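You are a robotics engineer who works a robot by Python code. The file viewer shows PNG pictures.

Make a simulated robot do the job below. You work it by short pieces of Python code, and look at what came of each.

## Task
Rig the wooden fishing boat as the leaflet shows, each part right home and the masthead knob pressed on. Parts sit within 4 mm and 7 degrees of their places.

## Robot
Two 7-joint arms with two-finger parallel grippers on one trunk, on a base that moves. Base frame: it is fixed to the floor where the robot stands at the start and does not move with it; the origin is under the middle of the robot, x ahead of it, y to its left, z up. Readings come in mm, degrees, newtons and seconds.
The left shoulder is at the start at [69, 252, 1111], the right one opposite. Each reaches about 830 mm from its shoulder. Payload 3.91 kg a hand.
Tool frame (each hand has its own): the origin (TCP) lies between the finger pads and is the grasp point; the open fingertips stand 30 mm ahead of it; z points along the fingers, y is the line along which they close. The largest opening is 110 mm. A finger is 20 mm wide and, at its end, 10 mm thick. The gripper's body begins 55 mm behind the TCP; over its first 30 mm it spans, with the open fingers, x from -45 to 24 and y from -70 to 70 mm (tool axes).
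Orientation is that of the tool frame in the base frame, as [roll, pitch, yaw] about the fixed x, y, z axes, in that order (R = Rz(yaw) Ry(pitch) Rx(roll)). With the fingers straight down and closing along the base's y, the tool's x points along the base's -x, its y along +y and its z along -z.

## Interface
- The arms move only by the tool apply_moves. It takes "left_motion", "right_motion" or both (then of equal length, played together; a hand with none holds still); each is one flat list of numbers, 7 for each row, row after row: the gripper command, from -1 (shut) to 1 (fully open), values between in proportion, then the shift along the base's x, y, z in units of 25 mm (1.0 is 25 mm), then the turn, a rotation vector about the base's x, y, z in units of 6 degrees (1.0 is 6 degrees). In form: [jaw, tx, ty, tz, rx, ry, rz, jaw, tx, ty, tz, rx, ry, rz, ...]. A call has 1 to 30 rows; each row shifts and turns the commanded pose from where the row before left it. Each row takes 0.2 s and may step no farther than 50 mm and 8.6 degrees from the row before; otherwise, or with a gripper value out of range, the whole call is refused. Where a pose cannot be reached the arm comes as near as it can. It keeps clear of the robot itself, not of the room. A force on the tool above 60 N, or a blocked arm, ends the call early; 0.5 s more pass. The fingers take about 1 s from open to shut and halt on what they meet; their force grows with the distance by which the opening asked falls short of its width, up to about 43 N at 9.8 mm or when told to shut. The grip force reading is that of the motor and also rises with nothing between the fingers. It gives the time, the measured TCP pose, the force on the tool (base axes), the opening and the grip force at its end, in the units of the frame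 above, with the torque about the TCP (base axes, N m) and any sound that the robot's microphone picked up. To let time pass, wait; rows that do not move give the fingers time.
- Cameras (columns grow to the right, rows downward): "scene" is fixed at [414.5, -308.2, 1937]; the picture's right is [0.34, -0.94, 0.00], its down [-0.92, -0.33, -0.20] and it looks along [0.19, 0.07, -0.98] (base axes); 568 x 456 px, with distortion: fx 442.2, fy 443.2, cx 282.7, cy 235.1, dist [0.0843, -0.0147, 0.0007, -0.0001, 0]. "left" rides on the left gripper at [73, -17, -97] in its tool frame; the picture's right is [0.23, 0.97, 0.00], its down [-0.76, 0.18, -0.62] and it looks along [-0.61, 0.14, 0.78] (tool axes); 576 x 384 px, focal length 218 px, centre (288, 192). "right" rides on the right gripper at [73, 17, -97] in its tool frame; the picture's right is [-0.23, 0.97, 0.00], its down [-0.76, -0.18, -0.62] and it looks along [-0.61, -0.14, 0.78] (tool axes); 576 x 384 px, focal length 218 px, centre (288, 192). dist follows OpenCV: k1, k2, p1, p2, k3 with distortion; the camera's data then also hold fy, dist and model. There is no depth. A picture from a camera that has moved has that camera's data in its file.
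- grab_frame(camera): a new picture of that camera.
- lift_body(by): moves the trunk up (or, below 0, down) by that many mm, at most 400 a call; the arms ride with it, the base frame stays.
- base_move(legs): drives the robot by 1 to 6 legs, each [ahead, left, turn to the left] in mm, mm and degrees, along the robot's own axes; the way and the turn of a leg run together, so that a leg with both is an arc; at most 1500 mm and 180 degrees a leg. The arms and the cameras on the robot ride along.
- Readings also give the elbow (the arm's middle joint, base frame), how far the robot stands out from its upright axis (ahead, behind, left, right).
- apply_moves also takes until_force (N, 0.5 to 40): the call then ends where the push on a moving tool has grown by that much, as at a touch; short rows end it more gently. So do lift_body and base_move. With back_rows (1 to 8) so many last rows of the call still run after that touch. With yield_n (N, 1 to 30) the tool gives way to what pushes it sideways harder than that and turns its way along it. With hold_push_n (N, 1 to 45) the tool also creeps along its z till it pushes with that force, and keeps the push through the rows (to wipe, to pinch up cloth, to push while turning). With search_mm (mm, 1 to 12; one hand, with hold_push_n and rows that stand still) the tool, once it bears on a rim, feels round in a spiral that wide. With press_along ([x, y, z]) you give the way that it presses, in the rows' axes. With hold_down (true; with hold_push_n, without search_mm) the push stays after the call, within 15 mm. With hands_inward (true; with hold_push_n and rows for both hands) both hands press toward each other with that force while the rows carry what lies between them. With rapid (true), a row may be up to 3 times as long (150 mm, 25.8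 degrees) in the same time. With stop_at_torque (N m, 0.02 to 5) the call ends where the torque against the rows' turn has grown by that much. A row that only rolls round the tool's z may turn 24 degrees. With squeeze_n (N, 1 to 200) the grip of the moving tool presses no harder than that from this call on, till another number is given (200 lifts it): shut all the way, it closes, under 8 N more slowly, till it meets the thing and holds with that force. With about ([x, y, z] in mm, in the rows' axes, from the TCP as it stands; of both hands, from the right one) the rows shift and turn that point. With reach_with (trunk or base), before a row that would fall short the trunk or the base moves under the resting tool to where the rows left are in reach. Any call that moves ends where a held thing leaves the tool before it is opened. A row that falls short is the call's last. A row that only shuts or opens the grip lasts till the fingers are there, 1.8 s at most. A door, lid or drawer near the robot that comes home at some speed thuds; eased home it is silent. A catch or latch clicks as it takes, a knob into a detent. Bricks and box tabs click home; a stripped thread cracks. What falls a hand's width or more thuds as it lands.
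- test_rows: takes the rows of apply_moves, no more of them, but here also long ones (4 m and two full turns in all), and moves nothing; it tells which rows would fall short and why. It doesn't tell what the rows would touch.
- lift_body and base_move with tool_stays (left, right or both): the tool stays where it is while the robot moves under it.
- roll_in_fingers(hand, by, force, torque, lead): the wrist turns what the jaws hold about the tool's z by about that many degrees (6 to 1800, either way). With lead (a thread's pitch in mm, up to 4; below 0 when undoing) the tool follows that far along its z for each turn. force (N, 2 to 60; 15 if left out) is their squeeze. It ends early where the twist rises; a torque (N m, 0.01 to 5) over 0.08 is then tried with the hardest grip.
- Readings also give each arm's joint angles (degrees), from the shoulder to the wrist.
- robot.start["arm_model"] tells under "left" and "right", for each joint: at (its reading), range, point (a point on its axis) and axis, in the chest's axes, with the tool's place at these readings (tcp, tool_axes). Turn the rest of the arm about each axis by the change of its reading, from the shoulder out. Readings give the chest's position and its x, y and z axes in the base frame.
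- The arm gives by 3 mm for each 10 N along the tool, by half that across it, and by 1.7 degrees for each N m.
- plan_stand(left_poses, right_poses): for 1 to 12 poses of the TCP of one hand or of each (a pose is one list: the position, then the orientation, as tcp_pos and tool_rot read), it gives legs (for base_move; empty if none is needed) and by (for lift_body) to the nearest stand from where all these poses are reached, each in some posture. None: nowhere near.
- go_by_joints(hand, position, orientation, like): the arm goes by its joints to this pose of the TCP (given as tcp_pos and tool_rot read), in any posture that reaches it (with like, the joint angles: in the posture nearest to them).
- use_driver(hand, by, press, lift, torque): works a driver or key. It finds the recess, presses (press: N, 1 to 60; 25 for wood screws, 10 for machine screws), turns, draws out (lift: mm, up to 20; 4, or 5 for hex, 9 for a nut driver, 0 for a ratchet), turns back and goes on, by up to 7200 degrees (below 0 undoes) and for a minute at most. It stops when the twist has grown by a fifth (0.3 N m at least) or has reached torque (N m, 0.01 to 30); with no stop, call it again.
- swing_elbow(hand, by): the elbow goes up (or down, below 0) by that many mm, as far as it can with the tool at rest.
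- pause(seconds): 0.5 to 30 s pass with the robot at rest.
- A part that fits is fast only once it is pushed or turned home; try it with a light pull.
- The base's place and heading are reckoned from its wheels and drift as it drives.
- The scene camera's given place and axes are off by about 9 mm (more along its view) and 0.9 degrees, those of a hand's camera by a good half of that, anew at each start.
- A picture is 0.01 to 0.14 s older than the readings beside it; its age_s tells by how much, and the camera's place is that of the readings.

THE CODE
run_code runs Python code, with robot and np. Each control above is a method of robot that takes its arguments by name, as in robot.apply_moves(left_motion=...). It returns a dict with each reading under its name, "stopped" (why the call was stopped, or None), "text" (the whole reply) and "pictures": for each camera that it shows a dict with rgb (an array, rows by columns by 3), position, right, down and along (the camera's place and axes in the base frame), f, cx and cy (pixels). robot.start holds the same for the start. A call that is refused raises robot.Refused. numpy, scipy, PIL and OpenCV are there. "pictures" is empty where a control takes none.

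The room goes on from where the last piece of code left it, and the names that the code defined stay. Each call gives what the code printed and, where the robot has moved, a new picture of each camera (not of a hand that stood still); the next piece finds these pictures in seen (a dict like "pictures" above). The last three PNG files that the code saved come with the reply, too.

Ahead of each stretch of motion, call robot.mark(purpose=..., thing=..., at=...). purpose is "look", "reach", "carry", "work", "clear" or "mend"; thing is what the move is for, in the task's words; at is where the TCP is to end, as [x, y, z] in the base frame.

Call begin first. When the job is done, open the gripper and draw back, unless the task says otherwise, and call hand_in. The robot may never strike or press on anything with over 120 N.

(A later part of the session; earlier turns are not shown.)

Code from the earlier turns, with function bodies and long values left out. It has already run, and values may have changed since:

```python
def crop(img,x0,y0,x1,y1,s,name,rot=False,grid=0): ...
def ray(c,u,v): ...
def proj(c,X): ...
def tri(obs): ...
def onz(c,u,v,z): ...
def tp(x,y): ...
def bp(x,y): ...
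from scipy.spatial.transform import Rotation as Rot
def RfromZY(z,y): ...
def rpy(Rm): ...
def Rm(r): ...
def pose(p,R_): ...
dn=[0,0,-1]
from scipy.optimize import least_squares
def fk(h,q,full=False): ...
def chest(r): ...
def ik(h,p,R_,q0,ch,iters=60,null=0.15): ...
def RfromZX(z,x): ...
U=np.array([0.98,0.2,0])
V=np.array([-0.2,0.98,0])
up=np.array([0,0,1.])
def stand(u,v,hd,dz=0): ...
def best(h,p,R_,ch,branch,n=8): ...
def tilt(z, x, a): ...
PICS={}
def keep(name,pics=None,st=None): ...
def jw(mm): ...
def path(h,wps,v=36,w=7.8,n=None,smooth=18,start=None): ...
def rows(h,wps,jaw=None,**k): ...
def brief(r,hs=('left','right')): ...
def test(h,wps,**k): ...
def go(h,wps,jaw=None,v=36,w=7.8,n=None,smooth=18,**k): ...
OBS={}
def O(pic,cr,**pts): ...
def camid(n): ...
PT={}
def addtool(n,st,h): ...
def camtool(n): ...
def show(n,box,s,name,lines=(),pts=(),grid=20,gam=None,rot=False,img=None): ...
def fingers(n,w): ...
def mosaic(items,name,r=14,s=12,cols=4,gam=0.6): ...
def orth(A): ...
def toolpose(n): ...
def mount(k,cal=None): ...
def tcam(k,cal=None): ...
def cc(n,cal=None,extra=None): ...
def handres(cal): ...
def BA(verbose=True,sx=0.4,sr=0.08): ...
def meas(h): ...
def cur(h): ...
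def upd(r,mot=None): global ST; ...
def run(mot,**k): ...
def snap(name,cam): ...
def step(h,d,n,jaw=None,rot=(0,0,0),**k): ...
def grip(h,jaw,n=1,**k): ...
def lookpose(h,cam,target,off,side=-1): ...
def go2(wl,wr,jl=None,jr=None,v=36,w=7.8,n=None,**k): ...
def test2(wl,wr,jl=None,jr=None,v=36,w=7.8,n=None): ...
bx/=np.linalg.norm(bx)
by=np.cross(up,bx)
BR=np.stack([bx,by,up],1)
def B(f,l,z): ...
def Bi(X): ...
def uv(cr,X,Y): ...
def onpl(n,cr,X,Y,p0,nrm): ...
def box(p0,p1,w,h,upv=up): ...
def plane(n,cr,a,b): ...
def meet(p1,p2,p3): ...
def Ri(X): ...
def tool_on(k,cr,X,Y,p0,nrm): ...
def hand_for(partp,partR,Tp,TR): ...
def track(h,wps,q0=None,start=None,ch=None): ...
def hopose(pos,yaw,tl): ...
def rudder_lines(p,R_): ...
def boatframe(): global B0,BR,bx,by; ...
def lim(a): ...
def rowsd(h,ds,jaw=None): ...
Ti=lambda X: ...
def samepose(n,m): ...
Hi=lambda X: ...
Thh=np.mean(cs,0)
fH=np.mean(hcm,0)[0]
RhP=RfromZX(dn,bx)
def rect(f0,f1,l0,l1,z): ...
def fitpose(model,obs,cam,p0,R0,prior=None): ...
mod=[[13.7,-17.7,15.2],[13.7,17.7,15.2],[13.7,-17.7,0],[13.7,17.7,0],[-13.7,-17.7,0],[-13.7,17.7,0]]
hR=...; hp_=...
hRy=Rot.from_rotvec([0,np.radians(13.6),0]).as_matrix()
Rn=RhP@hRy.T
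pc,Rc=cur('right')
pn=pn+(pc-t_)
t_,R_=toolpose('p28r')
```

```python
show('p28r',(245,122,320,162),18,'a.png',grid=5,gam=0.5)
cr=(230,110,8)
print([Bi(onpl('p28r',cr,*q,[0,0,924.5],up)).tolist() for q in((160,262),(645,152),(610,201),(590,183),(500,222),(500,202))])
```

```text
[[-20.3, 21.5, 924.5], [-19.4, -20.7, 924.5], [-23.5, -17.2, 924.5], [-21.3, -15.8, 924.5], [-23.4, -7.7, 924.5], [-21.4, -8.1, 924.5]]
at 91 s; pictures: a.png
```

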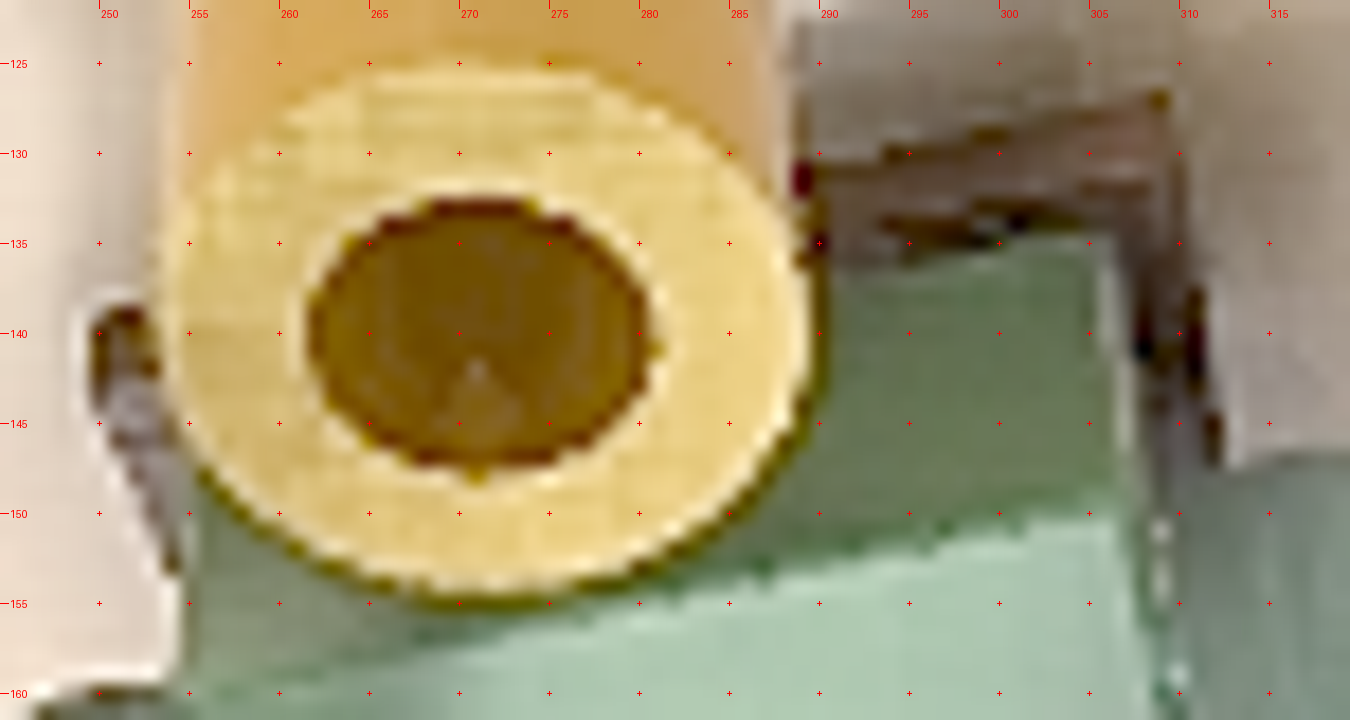

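```python
ds=[-0.7*bx+[0,0,0.7],-0.7*bx-0.1*by]+[[0,0,-1.2]]*8
r=run({'right':rowsd('right',ds)},until_force=4)
snap('p29r','right');t_,R_=toolpose('p29r')
print([Bi(t_+R_@(hp_+hRy@np.array(m))).tolist() for m in([13.7,0,15.2],[-13.7,0,15.2])])
show('p29r',(230,110,340,210),8,'a.png',grid=10,gam=0.7)
O('p25r',(150,145,10),cabF2=(119,424),cabN2=(693,287),cabF=(508,931),crA=(250,634),crB=(440,598))
O('p26r',(220,90,8),sock=(387,219));O('p27r',(230,110,10),sock=(414,263))
show('p24r',(165,135,245,225),11,'b.png',grid=10)
```

```text
t 93.6 stopped stopped in row 10 (right hand): the force on the tool changed by as much as was asked; the commanded pose now lies on the row's line, as far along as the tool got
right [647.4, 145.4, 961.0] [-179.9, 13.4, -82.0] F [-0.4, 0.2, 1.0] T [0.03, -0.03, 0.0] w 35.1 16.2 q [94.9, 22.0, -79.2, 92.5, 80.2, -82.7, -16.4]
>> right joints allow a turn about the tool's z of: [190.0, -150.0]
>> stopped in row 10 (right hand): the force on the tool changed by as much as was asked; the commanded pose now lies on the row's line, as far along as the tool got
[[-25.5, 1.1, 919.8], [-52.9, 1.1, 919.7]]
at 94 s; pictures: scene, right, a.png, b.png
```

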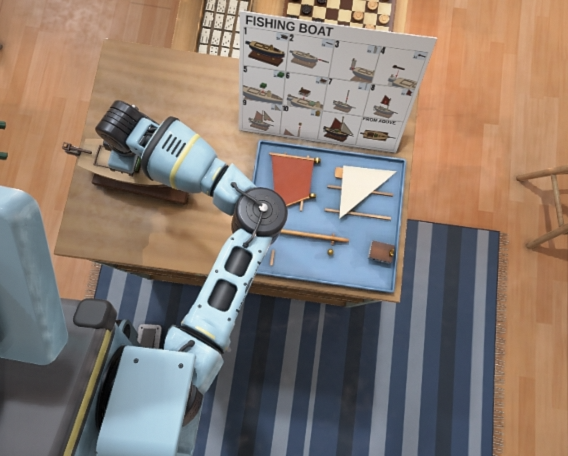

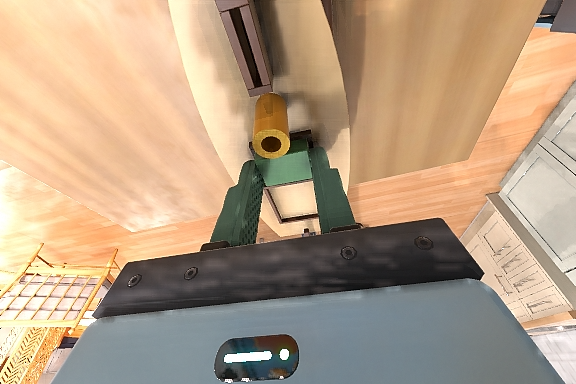

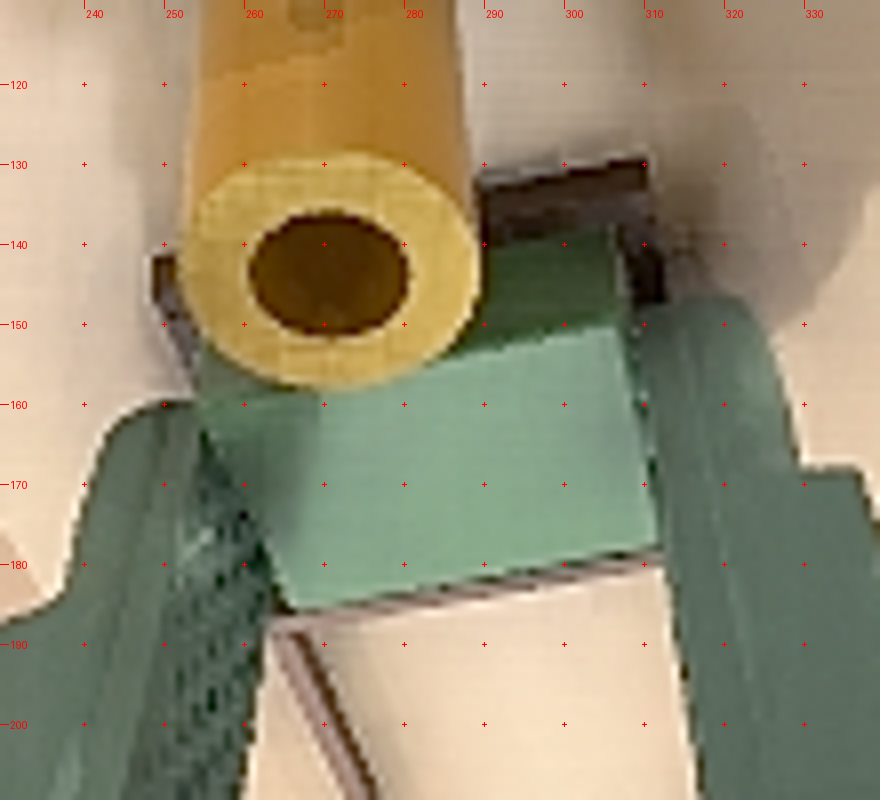

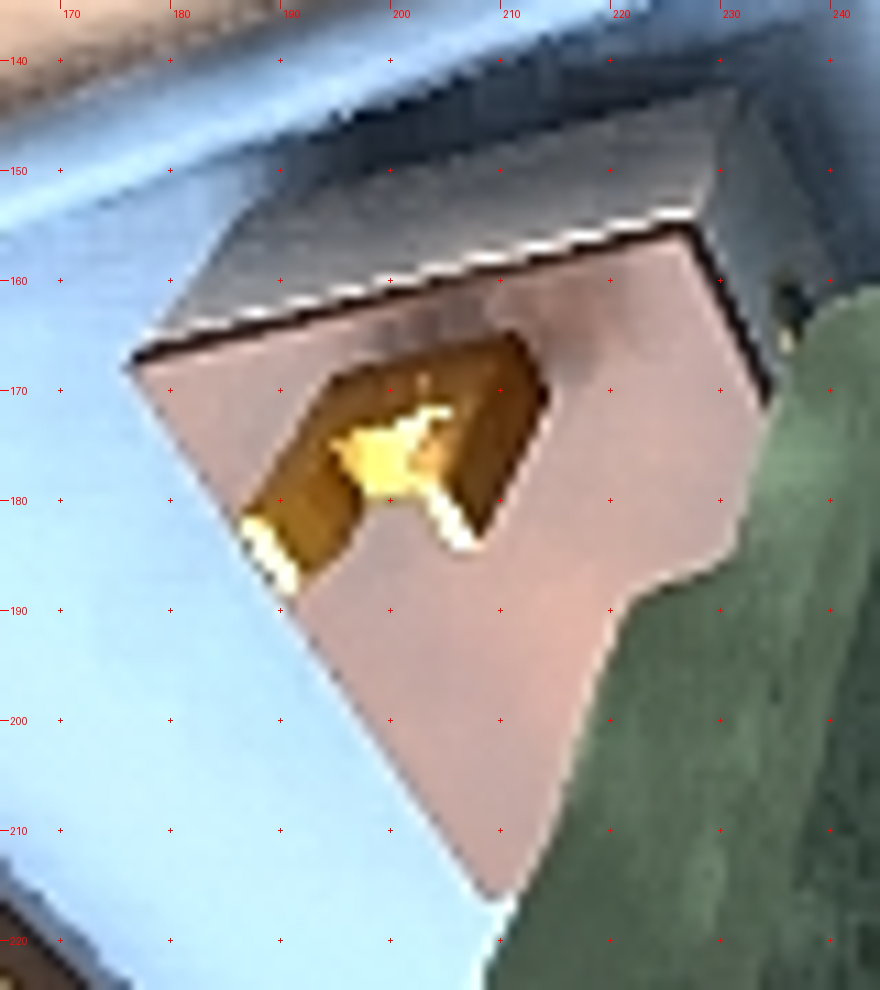

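```python
O('p24r',(165,135,11),cabF2=(127,370),cabN2=(680,236),crA=(268,555),crB=(449,520))
O('p6',(280,0,5),crA=(343,80),crB=(560,47))
OBS['crA'].pop('p6');OBS['crB'].pop('p6')
O('p29r',(230,110,8),sock=(329,275));O('p28r',(230,110,8),sock=(333,245))
BA(['cabF','cabN','cabF2','cabN2','crA','crB','sock','cSF','cPF','cSA','cPA']);boatframe()
cc_=np.mean([PT[k] for k in('cabF','cabN','cabF2','cabN2')],0)
cf=PT['cabF']-PT['cabF2']+PT['cabN']-PT['cabN2'];cf[2]=0;print(np.linalg.norm(cf)/2);cf/=np.linalg.norm(cf)
cw=PT['cabF']-PT['cabN']+PT['cabF2']-PT['cabN2'];cw[2]=0;print(np.linalg.norm(cw)/2,cf,cw/np.linalg.norm(cw),cc_)
cf=cf+np.cross(up,cw/np.linalg.norm(cw));cf/=np.linalg.norm(cf)
Rc=RfromZX(dn,cf);pcab=cc_+[0,0,30-13]
p,R_=cur('right')
wp=[(p+[0,0,60],None),([640,-100,1030],RfromZX(dn,-V-0.9*U)),([650,-380,990],RfromZX(dn,-U+V)),(pcab+[0,10,70],Rc),(pcab+[0,0,45],Rc)]
test('right',wp,v=44,w=8.2);print(track('right',wp))
robot.mark(purpose="clear",thing="hatch",at=(p+[0,0,60]).tolist())
grip('right',jw(56))
robot.mark(purpose="reach",thing="cabin",at=pcab.tolist())
go('right',wp,v=44,w=8.2)
snap('p30r','right');snap('p30s','scene')
show('p30r',(220,80,360,210),8,'a.png',fingers('p30r',56),[PT[k] for k in('cabN','cabN2','cabF','cabF2','crA','crB')],grid=10)
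show('p30s',(55,125,230,205),8,'b.png',grid=20)
```

```text
r [ 0.88 -2.04 -9.   -0.04  0.53 -0.55] +- [0.19 0.33 0.42 0.07 0.06 0.05]
l [ 1.75  0.22 -6.57  0.08  0.41 -0.04] +- [0.17 0.32 0.42 0.08 0.06 0.06]
s [-10.91   0.92   6.85  -0.22   0.6   -0.45] +- [3.64 4.78 1.07 0.25 0.18 0.05]
d [0.6  2.2  0.14] +- [0.82 0.73 0.11]
g [  9.56  29.74   0.6   23.47 -63.7   45.78  25.15] +- [0.11 0.42 0.14 0.39 0.48 0.31 0.18]
hand res 1.2 cost 126 ex {'p11r': [0.9, 0.1, -0.1, 0.0, -0.0, -0.0]}
cabF [ 685.2 -448.2  847.4] [0.2 0.4 0.6] {'p25r': 0.8}
cabN [ 642.  -453.7  847.9] [0.3 0.4 0.6] {'p1_r': 0.8, 'p0_l': 0.9}
sock [651.3 113.7 953.9] [0.2 0.3 0.5] {}
cSF [617.9 175.1 924.9] [0.4 0.4 0.6] {'p1_r': 1.0}
cSA [609.6 235.  923.9] [0.5 0.6 0.8] {}
cPA [656.5 241.  924.9] [0.5 0.6 0.8] {}
cPF [665.6 182.2 924.6] [0.5 0.4 0.6] {}
cabF2 [ 690.7 -503.5  848.6] [0.6 0.5 0.8] {}
cabN2 [ 648.7 -507.8  846.7] [0.4 0.5 0.9] {'p0_s': 0.8}
crA [ 675.2 -498.9  867.3] [2.3 2.2 3.1] {}
crB [ 663.1 -499.1  866. ] [2.  2.3 3.2] {}
[-0.4  0.1  0.3 -0.3  0.   0.5  0.   0.4 -0.7]
[650.92534242 113.71112896   0.        ] [ 0.13985449 -0.99017207  0.        ]
54.97893783575327
42.89922921165081 [-0.11148864  0.99376571  0.        ] [0.99347695 0.11403311 0.        ] [ 666.64560067 -478.29273656  847.67736064]
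27 rows: every row is in reach
(array([ 84.513116  ,  88.19842751, -81.14195436,  82.76085451,
        91.32790333, -73.63235992,  91.01454436]), 23, np.float64(0.0), array([ 370., -487., 1186.]))
t 94.2 stopped None
right [647.3, 145.5, 961.0] [-179.9, 13.4, -82.0] F [0.6, 0.0, 0.2] T [-0.01, 0.03, 0.0] w 56.1 0.1 q [94.9, 22.0, -79.2, 92.6, 80.2, -82.7, -16.4]
>> right joints allow a turn about the tool's z of: [190.0, -150.0]
t 100.0 stopped None
right [666.0, -478.8, 908.8] [-179.8, 0.4, 96.5] F [-0.3, 0.9, -0.2] T [-0.02, -0.01, 0.02] w 56.1 0.0 q [78.3, 87.8, -74.9, 82.5, 90.6, -74.0, 91.2]
>> right joints allow a turn about the tool's z of: [80.0, -260.0]
at 100 s; pictures: scene, right, a.png, b.png
```

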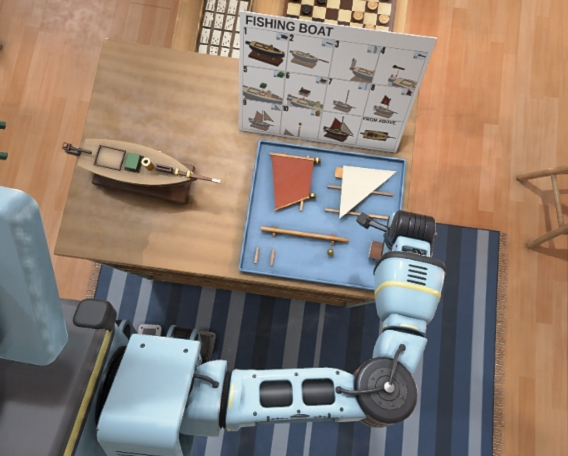

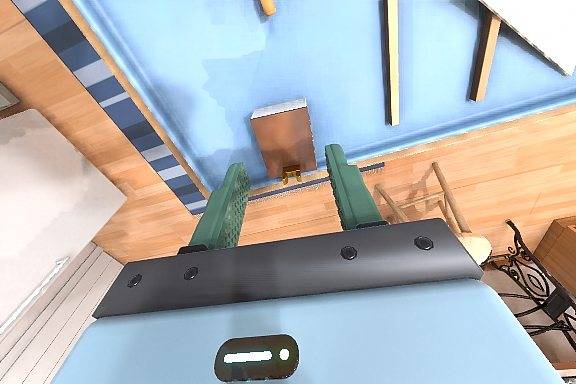

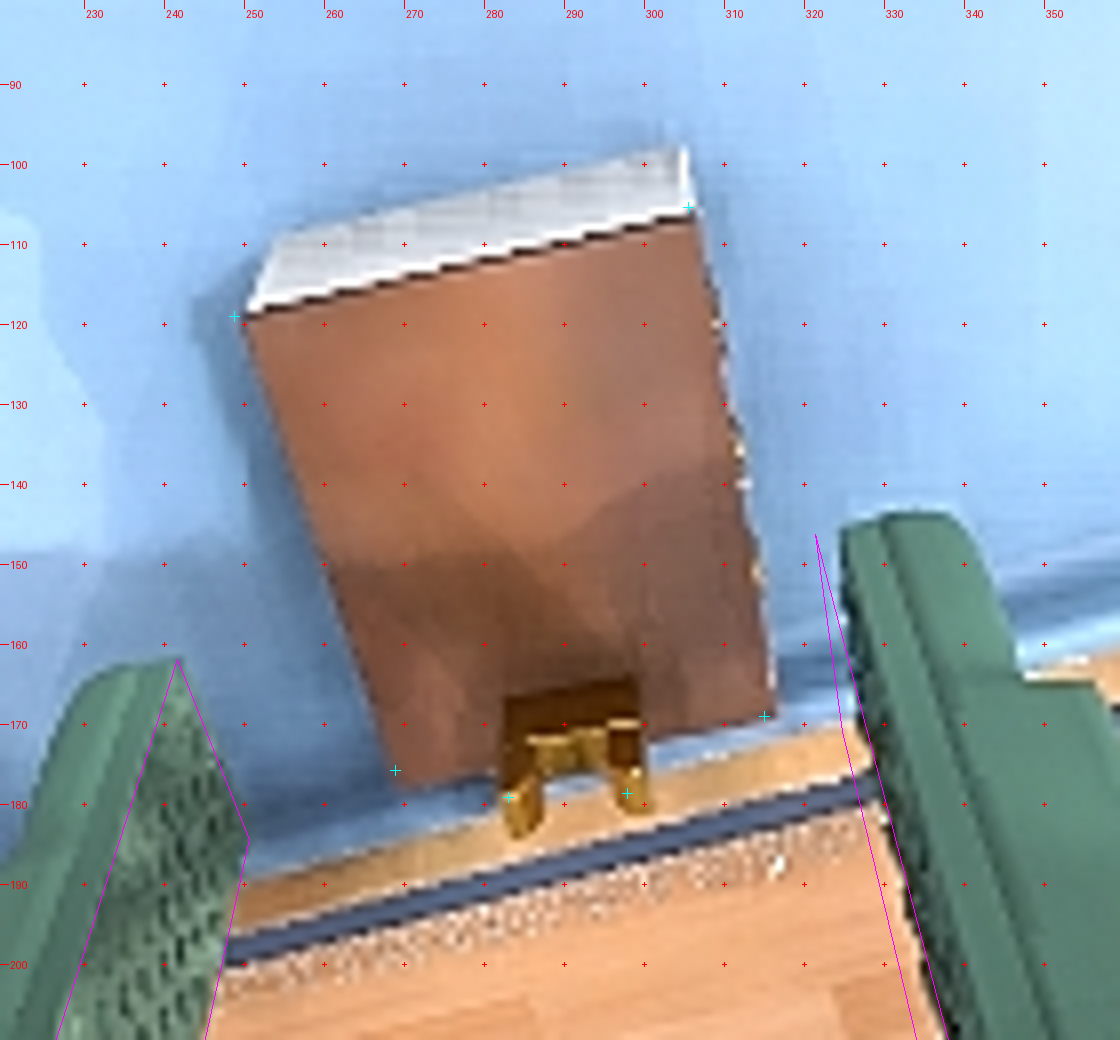

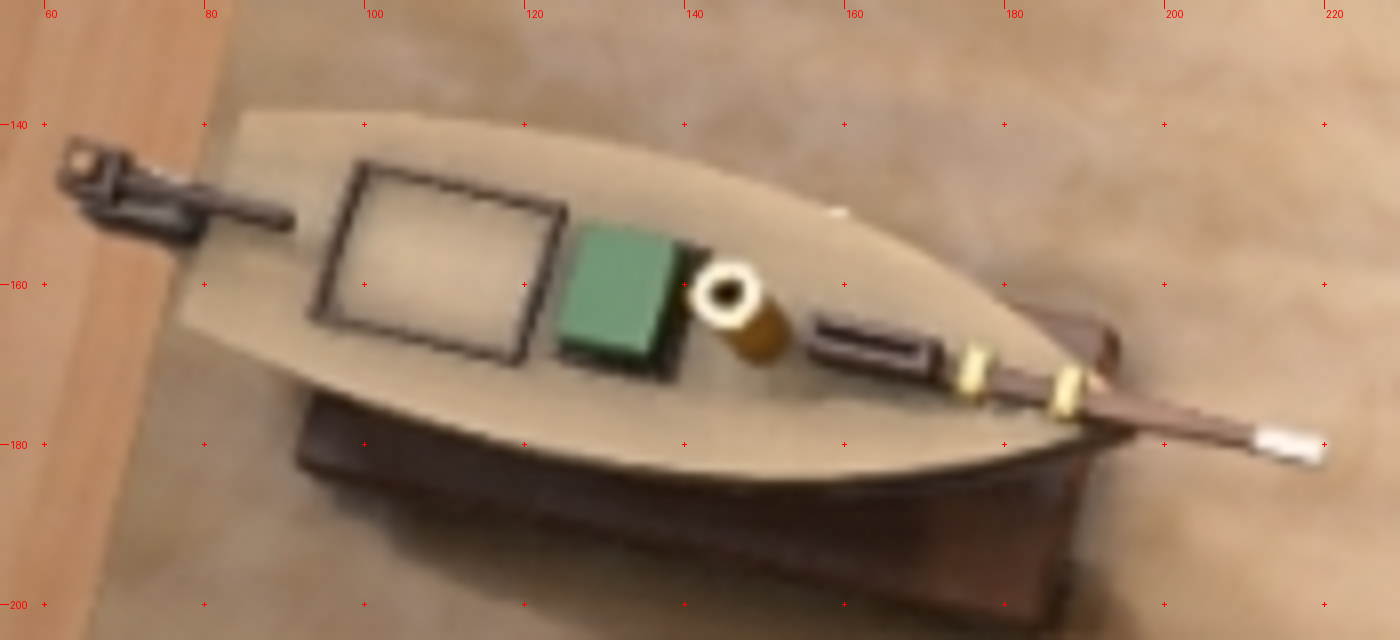

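```python
O('p30r',(220,80,8),cabN=(244,321),cabF=(697,219),cabN2=(399,790),cabF2=(778,712),crA=(634,802),crB=(519,826))
t_,R_=toolpose('p30r');cs=[onpl('p30r',(220,80,8),*q,[0,0,847.7],up) for q in((244,321),(697,219),(399,790),(778,712))];cen=np.mean(cs,0);print(cen)
d=cen+[0,0,17]-t_
go('right',[(cur('right')[0]+d,Rc)],v=13,until_force=4)
grip('right',-1,squeeze_n=25)
snap('p31r','right');show('p31r',(220,100,360,220),8,'a.png',grid=10)
show('p29r',(255,170,330,240),14,'b.png',grid=5)
show('p26r',(255,170,330,240),14,'c.png',grid=5)
```

```text
[ 667.43047002 -479.22480917  847.7       ]
t 102.4 stopped None
right [666.7, -479.8, 862.8] [-179.9, 0.5, 96.5] F [-0.1, 0.0, 0.4] T [0.01, -0.03, -0.01] w 56.1 0.1 q [74.2, 85.0, -76.9, 79.2, 90.8, -67.6, 90.5]
>> right joints allow a turn about the tool's z of: [80.0, -260.0]
t 103.2 stopped None
right [666.8, -479.8, 862.7] [-179.7, 0.0, 96.6] F [0.6, 0.9, -0.2] T [-0.03, -0.01, 0.0] w 43.3 24.6 q [74.1, 84.9, -76.8, 78.9, 91.3, -67.7, 90.0]
>> right joints allow a turn about the tool's z of: [80.0, -260.0]
at 103 s; pictures: scene, right, a.png, b.png, c.png
```

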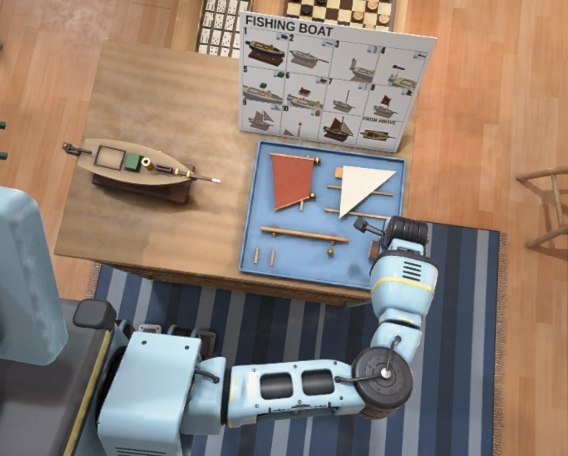

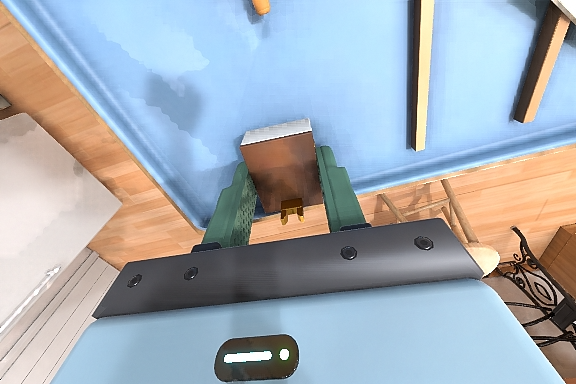

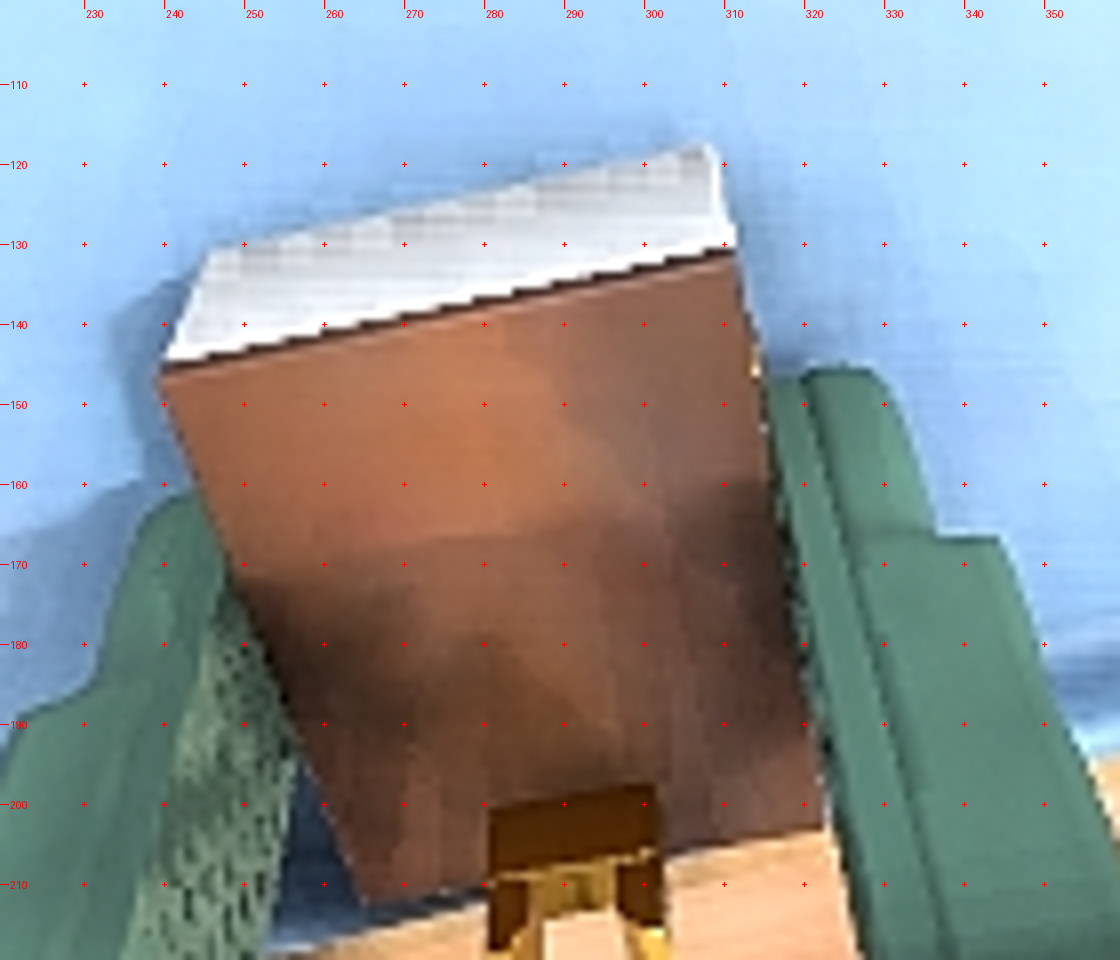

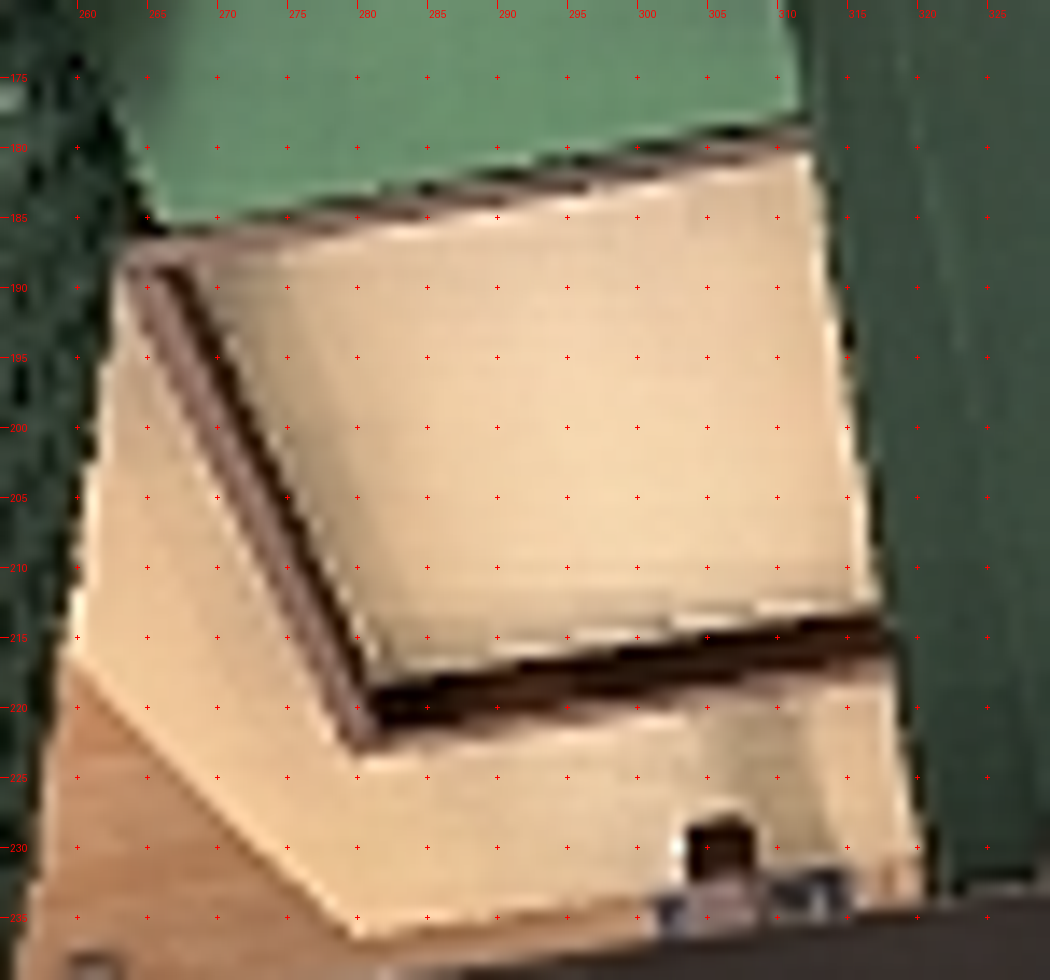

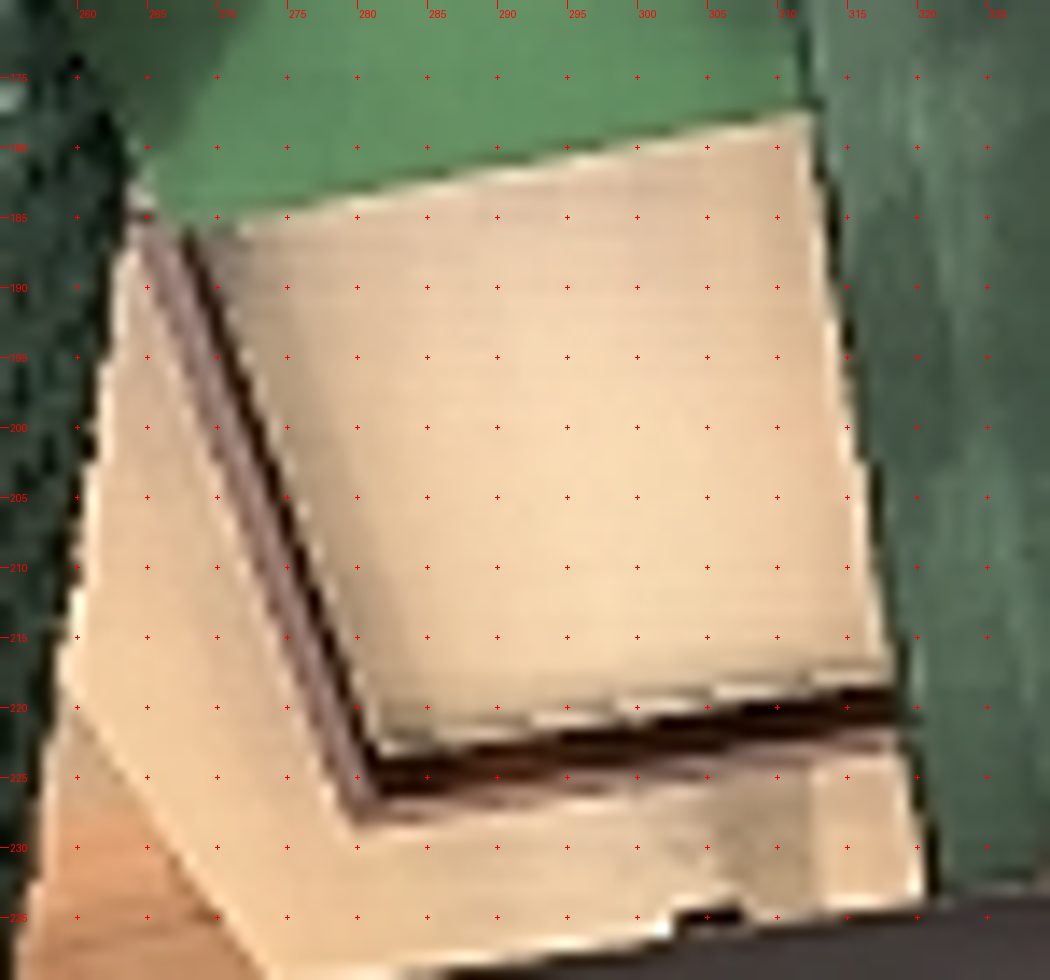

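```python
t_,R_=toolpose('p31r');Tc=R_.T@(cen-t_);print(Tc)
mod=[[27.3,-21.5,0],[27.3,21.5,0],[-27.3,-21.5,0],[-27.3,21.5,0],[27.3,-21.5,23],[27.3,21.5,23]]
Tc,TcR=fitpose(mod,[uv((220,100,8),*q) for q in((156,372),(737,254),(366,908),(829,826),(208,252),(712,144))],tcam('r'),Tc,np.eye(3),[3,.5,1,.5,1,.5]);print(Tc)
print('p29',[Bi(onpl('p29r',(255,170,14),*q,[0,0,924.6],up)).tolist() for q in((158,266),(379,729),(800,152),(880,655))],Bi(onpl('p29r',(230,110,8),329,275,[0,0,953.9],up)))
print('p26',[Bi(onpl('p26r',(255,170,14),*q,[0,0,924.6],up)).tolist() for q in((180,235),(379,798),(890,727))],Bi(onpl('p26r',(220,90,8),387,219,[0,0,953.9],up)))
fC=-95.7
RcP=RfromZX(dn,bx);pcP=B(fC,0,924.8+7+23)-RcP@Tc;print(pcP)
p,R_=cur('right')
wp=[(p+[0,0,70],None),([655,-330,1010],RfromZX(dn,-U+V)),([640,0,1045],RfromZX(dn,-V-0.9*U)),(pcP+[2,-15,65],RcP),(pcP,RcP)]
pp,rr=path('right',wp,v=44,w=8.2);print(np.round(pp[-8:]))
test('right',wp,v=44,w=8.2)
```

```text
[-0.48275651  0.24491388 16.30508839]
fit [ 0.8  0.  -1.4  0.1 -0.9 -0.1] +- [0.2 0.1 0.4 0.4 0.4 0.2] res 0.5
[ 0.27591649  0.2775194  14.87328547]
p29 [[-67.4, 23.4, 924.6], [-123.6, 23.2, 924.6], [-67.3, -15.4, 924.6], [-124.0, -14.1, 924.6]] [-0.000e+00  4.000e-01  9.539e+02]
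p26 [[-69.9, 23.0, 924.6], [-124.1, 23.0, 924.6], [-124.8, -15.5, 924.6]] [1.000e-01 4.000e-01 9.539e+02]
[637.77747159 208.78261289 969.67328547]
[[ 640.    4. 1044.]
 [ 640.   43. 1043.]
 [ 640.   84. 1041.]
 [ 640.  125. 1038.]
 [ 640.  166. 1036.]
 [ 639.  195. 1019.]
 [ 638.  205.  985.]
 [ 638.  209.  970.]]
27 rows: every row is in reach
at 103 s; pictures: scene
```

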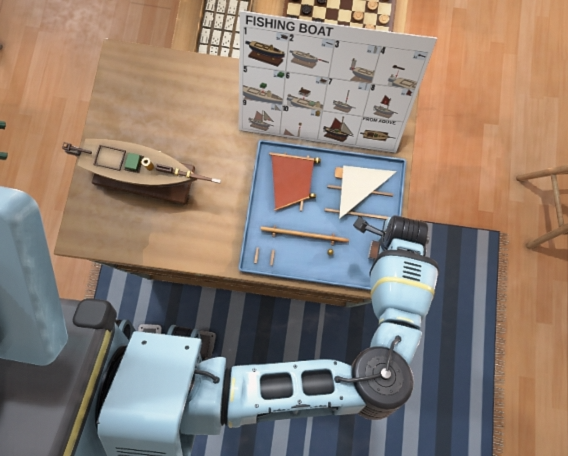

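```python
robot.mark(purpose="carry",thing="cabin",at=(pcP-[0,0,12]).tolist())
wp[-1]=(pcP+[0,0,18],RcP)
m=rows('right',wp,v=44,w=8.2)
m+=rowsd('right',[[0,0,-10],[0,0,-6],[0,0,-2]])
print(len(m)//7)
run({'right':m})
snap('p32r','right');snap('p32l','left');samepose('p32l','p19l')
t_,R_=toolpose('p32r');print(Bi(t_+R_@Tc),rpy(BR.T@R_))
show('p32r',(220,90,340,170),11,'a.png',[rect(-64.5,-126.9,-25.5,25.5,924.6),rect(-67.4,-123.9,-22.6,22.6,924.6)],[PT['sock']],grid=10)
show('p32l',(205,100,305,180),11,'b.png',[rect(-64.5,-126.9,-25.5,25.5,924.6)]+box(t_+R_@Tc,t_+R_@Tc+23*R_[:,2],43,54.6,upv=bx),grid=5)
```

```text
30
t 109.5 stopped None
right [637.9, 209.4, 970.0] [-180.0, 0.2, -82.1] F [0.5, -0.3, -1.2] T [-0.01, 0.03, -0.03] w 43.3 24.6 q [99.9, 4.3, -82.9, 75.9, 78.9, -93.5, -14.0]
>> right joints allow a turn about the tool's z of: [190.0, -150.0]
[-9.670e+01  4.000e-01  9.548e+02] [-179.95, 0.21, -0.14]
at 110 s; pictures: scene, right, a.png, b.png
```

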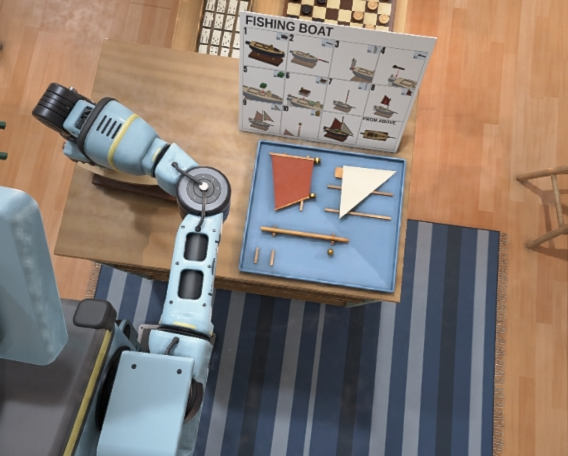

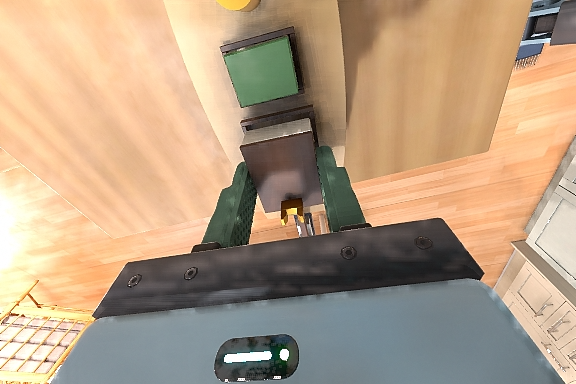

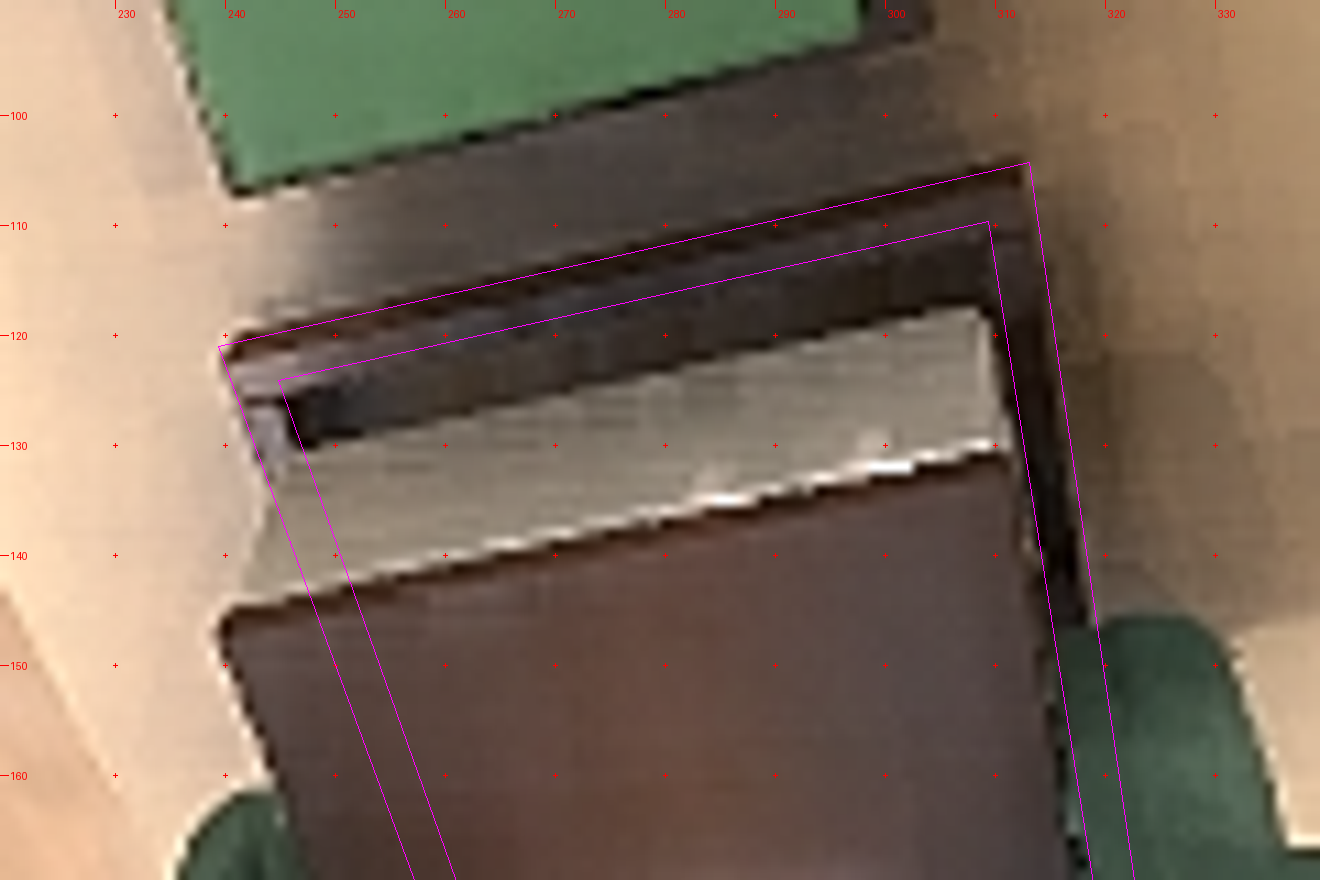

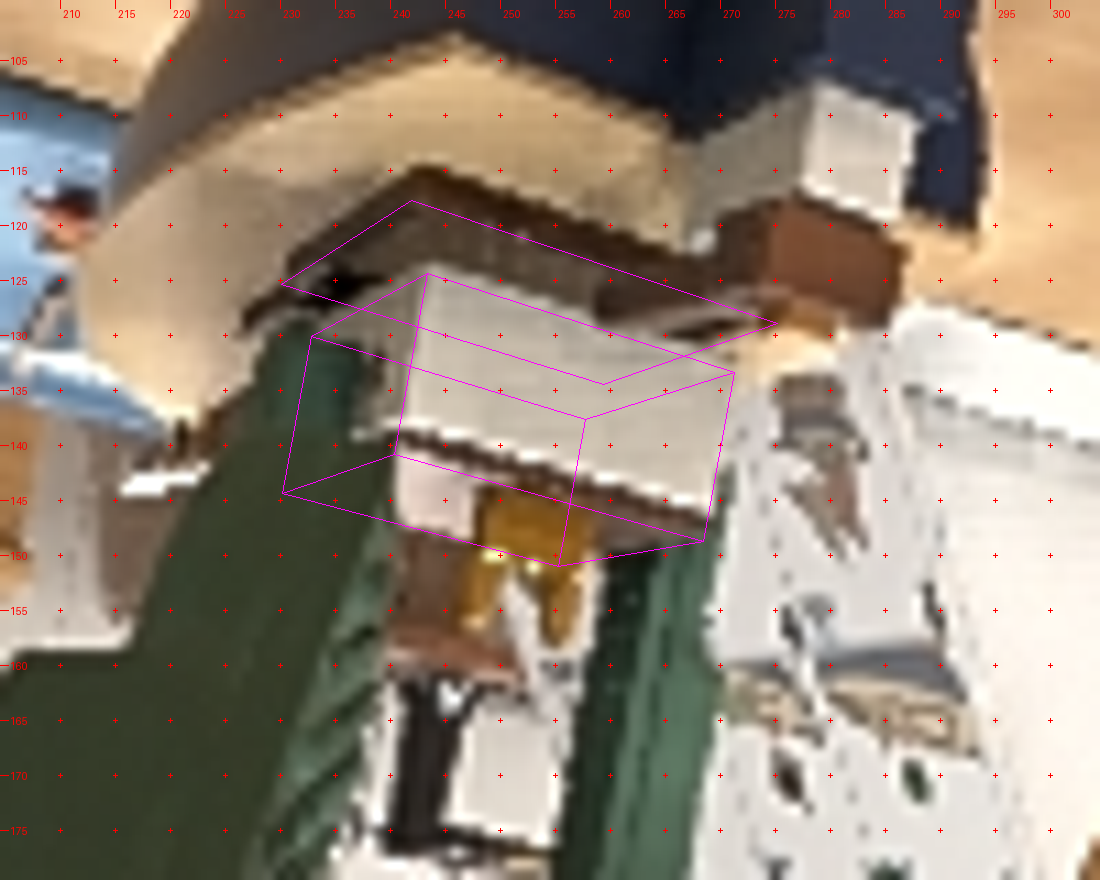

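```python
ds=[0.4*bx-0.3*by+[0,0,-2.5],[0,0,-2]]+[[0,0,-1.3]]*9
r=run({'right':rowsd('right',ds)},until_force=4)
snap('p33r','right');snap('p33l','left');samepose('p33l','p19l')
t_,R_=toolpose('p33r');print(Bi(t_+R_@Tc))
show('p33r',(220,90,340,170),9,'a.png',grid=10,gam=0.6)
show('p33l',(205,100,305,180),9,'b.png',grid=5)
```

```text
t 112.1 stopped stopped in row 10 (right hand): the force on the tool changed by as much as was asked; the commanded pose now lies on the row's line, as far along as the tool got
right [637.9, 208.5, 958.6] [-179.9, 0.2, -82.1] F [0.4, -0.4, 0.2] T [-0.06, -0.04, -0.04] w 43.3 24.1 q [98.9, 4.3, -83.3, 75.9, 78.0, -92.8, -14.0]
>> right joints allow a turn about the tool's z of: [200.0, -150.0]
>> stopped in row 10 (right hand): the force on the tool changed by as much as was asked; the commanded pose now lies on the row's line, as far along as the tool got
[-95.8   0.  944.4]
at 112 s; pictures: scene, right, a.png, b.png
```

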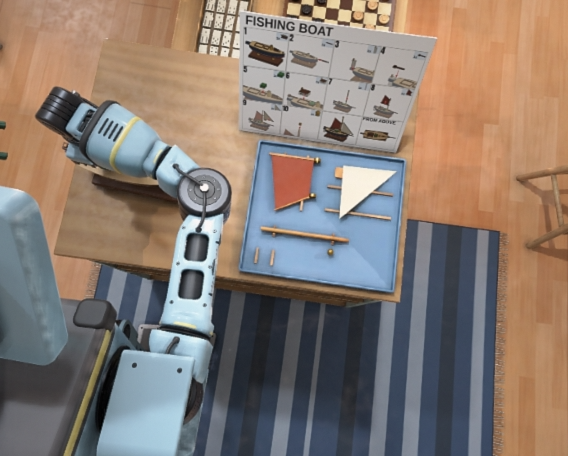

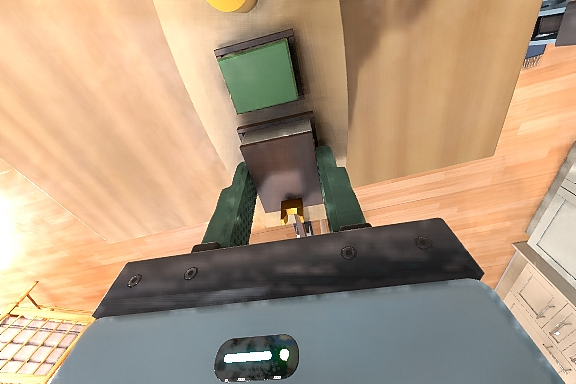

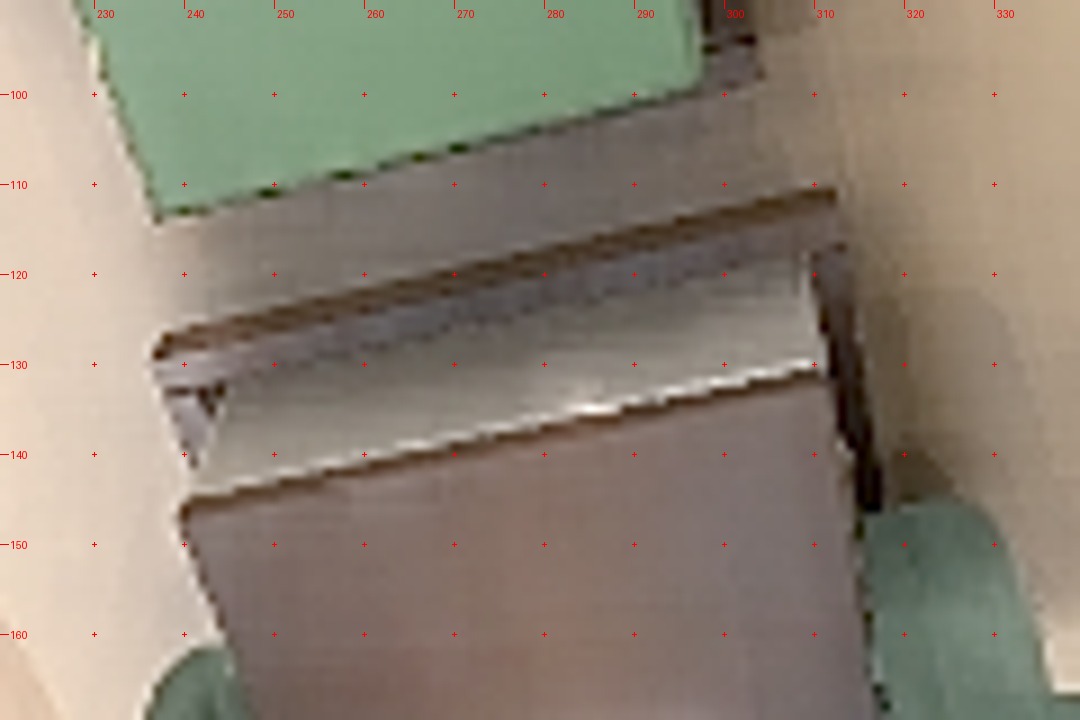

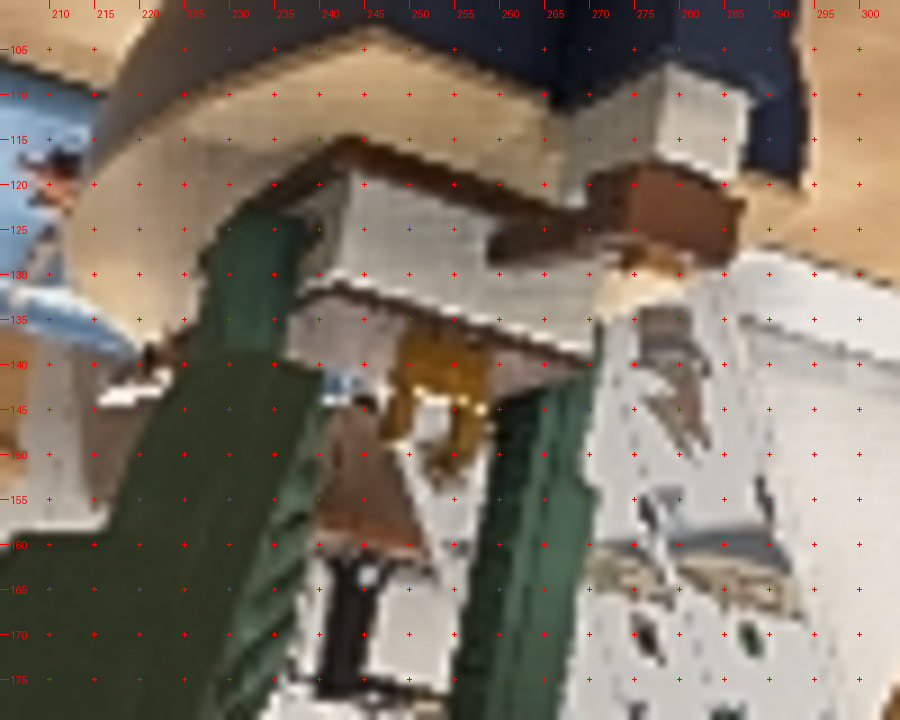

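```python
mu=PT['mtop']-PT['mfoot'];Lm=np.linalg.norm(mu);mu/=Lm;print(Lm,mu)
mh=mu*[1,1,0];mh/=np.linalg.norm(mh)
def mastplan(al,s,yaw):
    Rpk=tilt(dn,-mh,-al);g=PT['mfoot']+s*mu;ppk=g-22*Rpk[:,2]
    hz=Rm([0,0,yaw])@[1,0,0];Rpl=tilt(hz,-up,-al);ppl=PT['sock']+[0,0,12+s]-22*Rpl[:,2]
    return ppk,Rpk,ppl,Rpl
p,R_=cur('right')
for al in(20,30):
  for yaw in(30,50,70,90):
    ppk,Rpk,ppl,Rpl=mastplan(al,62,yaw)
    w1=[(p+[0,0,60],None),([630,0,1030],RfromZX(dn,-V-1.2*U)),(ppk-60*Rpk[:,2],Rpk),(ppk,Rpk)]
    a=track('right',w1)
    b=track('right',[(ppk+[0,0,130],None),(ppl+[0,-30,40],Rpl),(ppl,Rpl),(ppl-[0,0,46],Rpl)],q0=a[0],start=w1[-1])
    print(al,yaw,Rpk[:,2].round(2),a[0].round(),a[1:3],'|',Rpl[:,2].round(2),b[0].round(),b[1:])
```

```text
225.00271412877018 [ 0.21178361 -0.97729318 -0.00676309]
20 30 [-0.07  0.33 -0.94] [ 80.  79. -85. 104.  99. -61. 109.] (22, np.float64(0.0)) | [ 0.81  0.47 -0.34] [ 80.  37. -89. 130.  -8. -77.  83.] (1, np.float64(0.0), array([ 538., -289., 1058.]))
20 50 [-0.07  0.33 -0.94] [ 80.  79. -85. 104.  99. -61. 109.] (22, np.float64(0.0)) | [ 0.6   0.72 -0.34] [ 72.  47. -77. 129.   2. -46.  65.] (2, np.float64(0.0), array([ 502., -347., 1052.]))
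20 70 [-0.07  0.33 -0.94] [ 80.  79. -85. 104.  99. -61. 109.] (22, np.float64(0.0)) | [ 0.32  0.88 -0.34] [ 74.  52. -75. 121.  41. -21.  26.] (7, np.float64(0.0), array([ 497., -369., 1074.]))
20 90 [-0.07  0.33 -0.94] [ 80.  79. -85. 104.  99. -61. 109.] (22, np.float64(0.0)) | [ 0.    0.94 -0.34] [ 64.  46. -55. 107. 105. -38. -47.] (13, np.float64(0.0), array([ 488., -347., 1031.]))
30 30 [-0.11  0.49 -0.87] [ 76.  79. -82.  98. 113. -59.  96.] (22, np.float64(0.0)) | [ 0.75  0.43 -0.5 ] [ 87.  36. -90. 130.   9. -80.  82.] (5, np.float64(0.0), array([ 554., -280., 1089.]))
30 50 [-0.11  0.49 -0.87] [ 76.  79. -82.  98. 113. -59.  96.] (22, np.float64(0.0)) | [ 0.56  0.66 -0.5 ] [ 78.  46. -77. 129.  20. -54.  56.] (6, np.float64(0.0), array([ 520., -335., 1070.]))
30 70 [-0.11  0.49 -0.87] [ 76.  79. -82.  98. 113. -59.  96.] (22, np.float64(0.0)) | [ 0.3   0.81 -0.5 ] [ 76.  50. -70. 121.  53. -36.  17.] (12, np.float64(0.0), array([ 508., -356., 1074.]))
30 90 [-0.11  0.49 -0.87] [ 76.  79. -82.  98. 113. -59.  96.] (22, np.float64(0.0)) | [ 0.    0.87 -0.5 ] [ 70.  45. -58. 109.  93. -46. -33.] (19, np.float64(0.0), array([ 506., -339., 1049.]))
at 112 s; pictures: none, as the robot has not moved
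```

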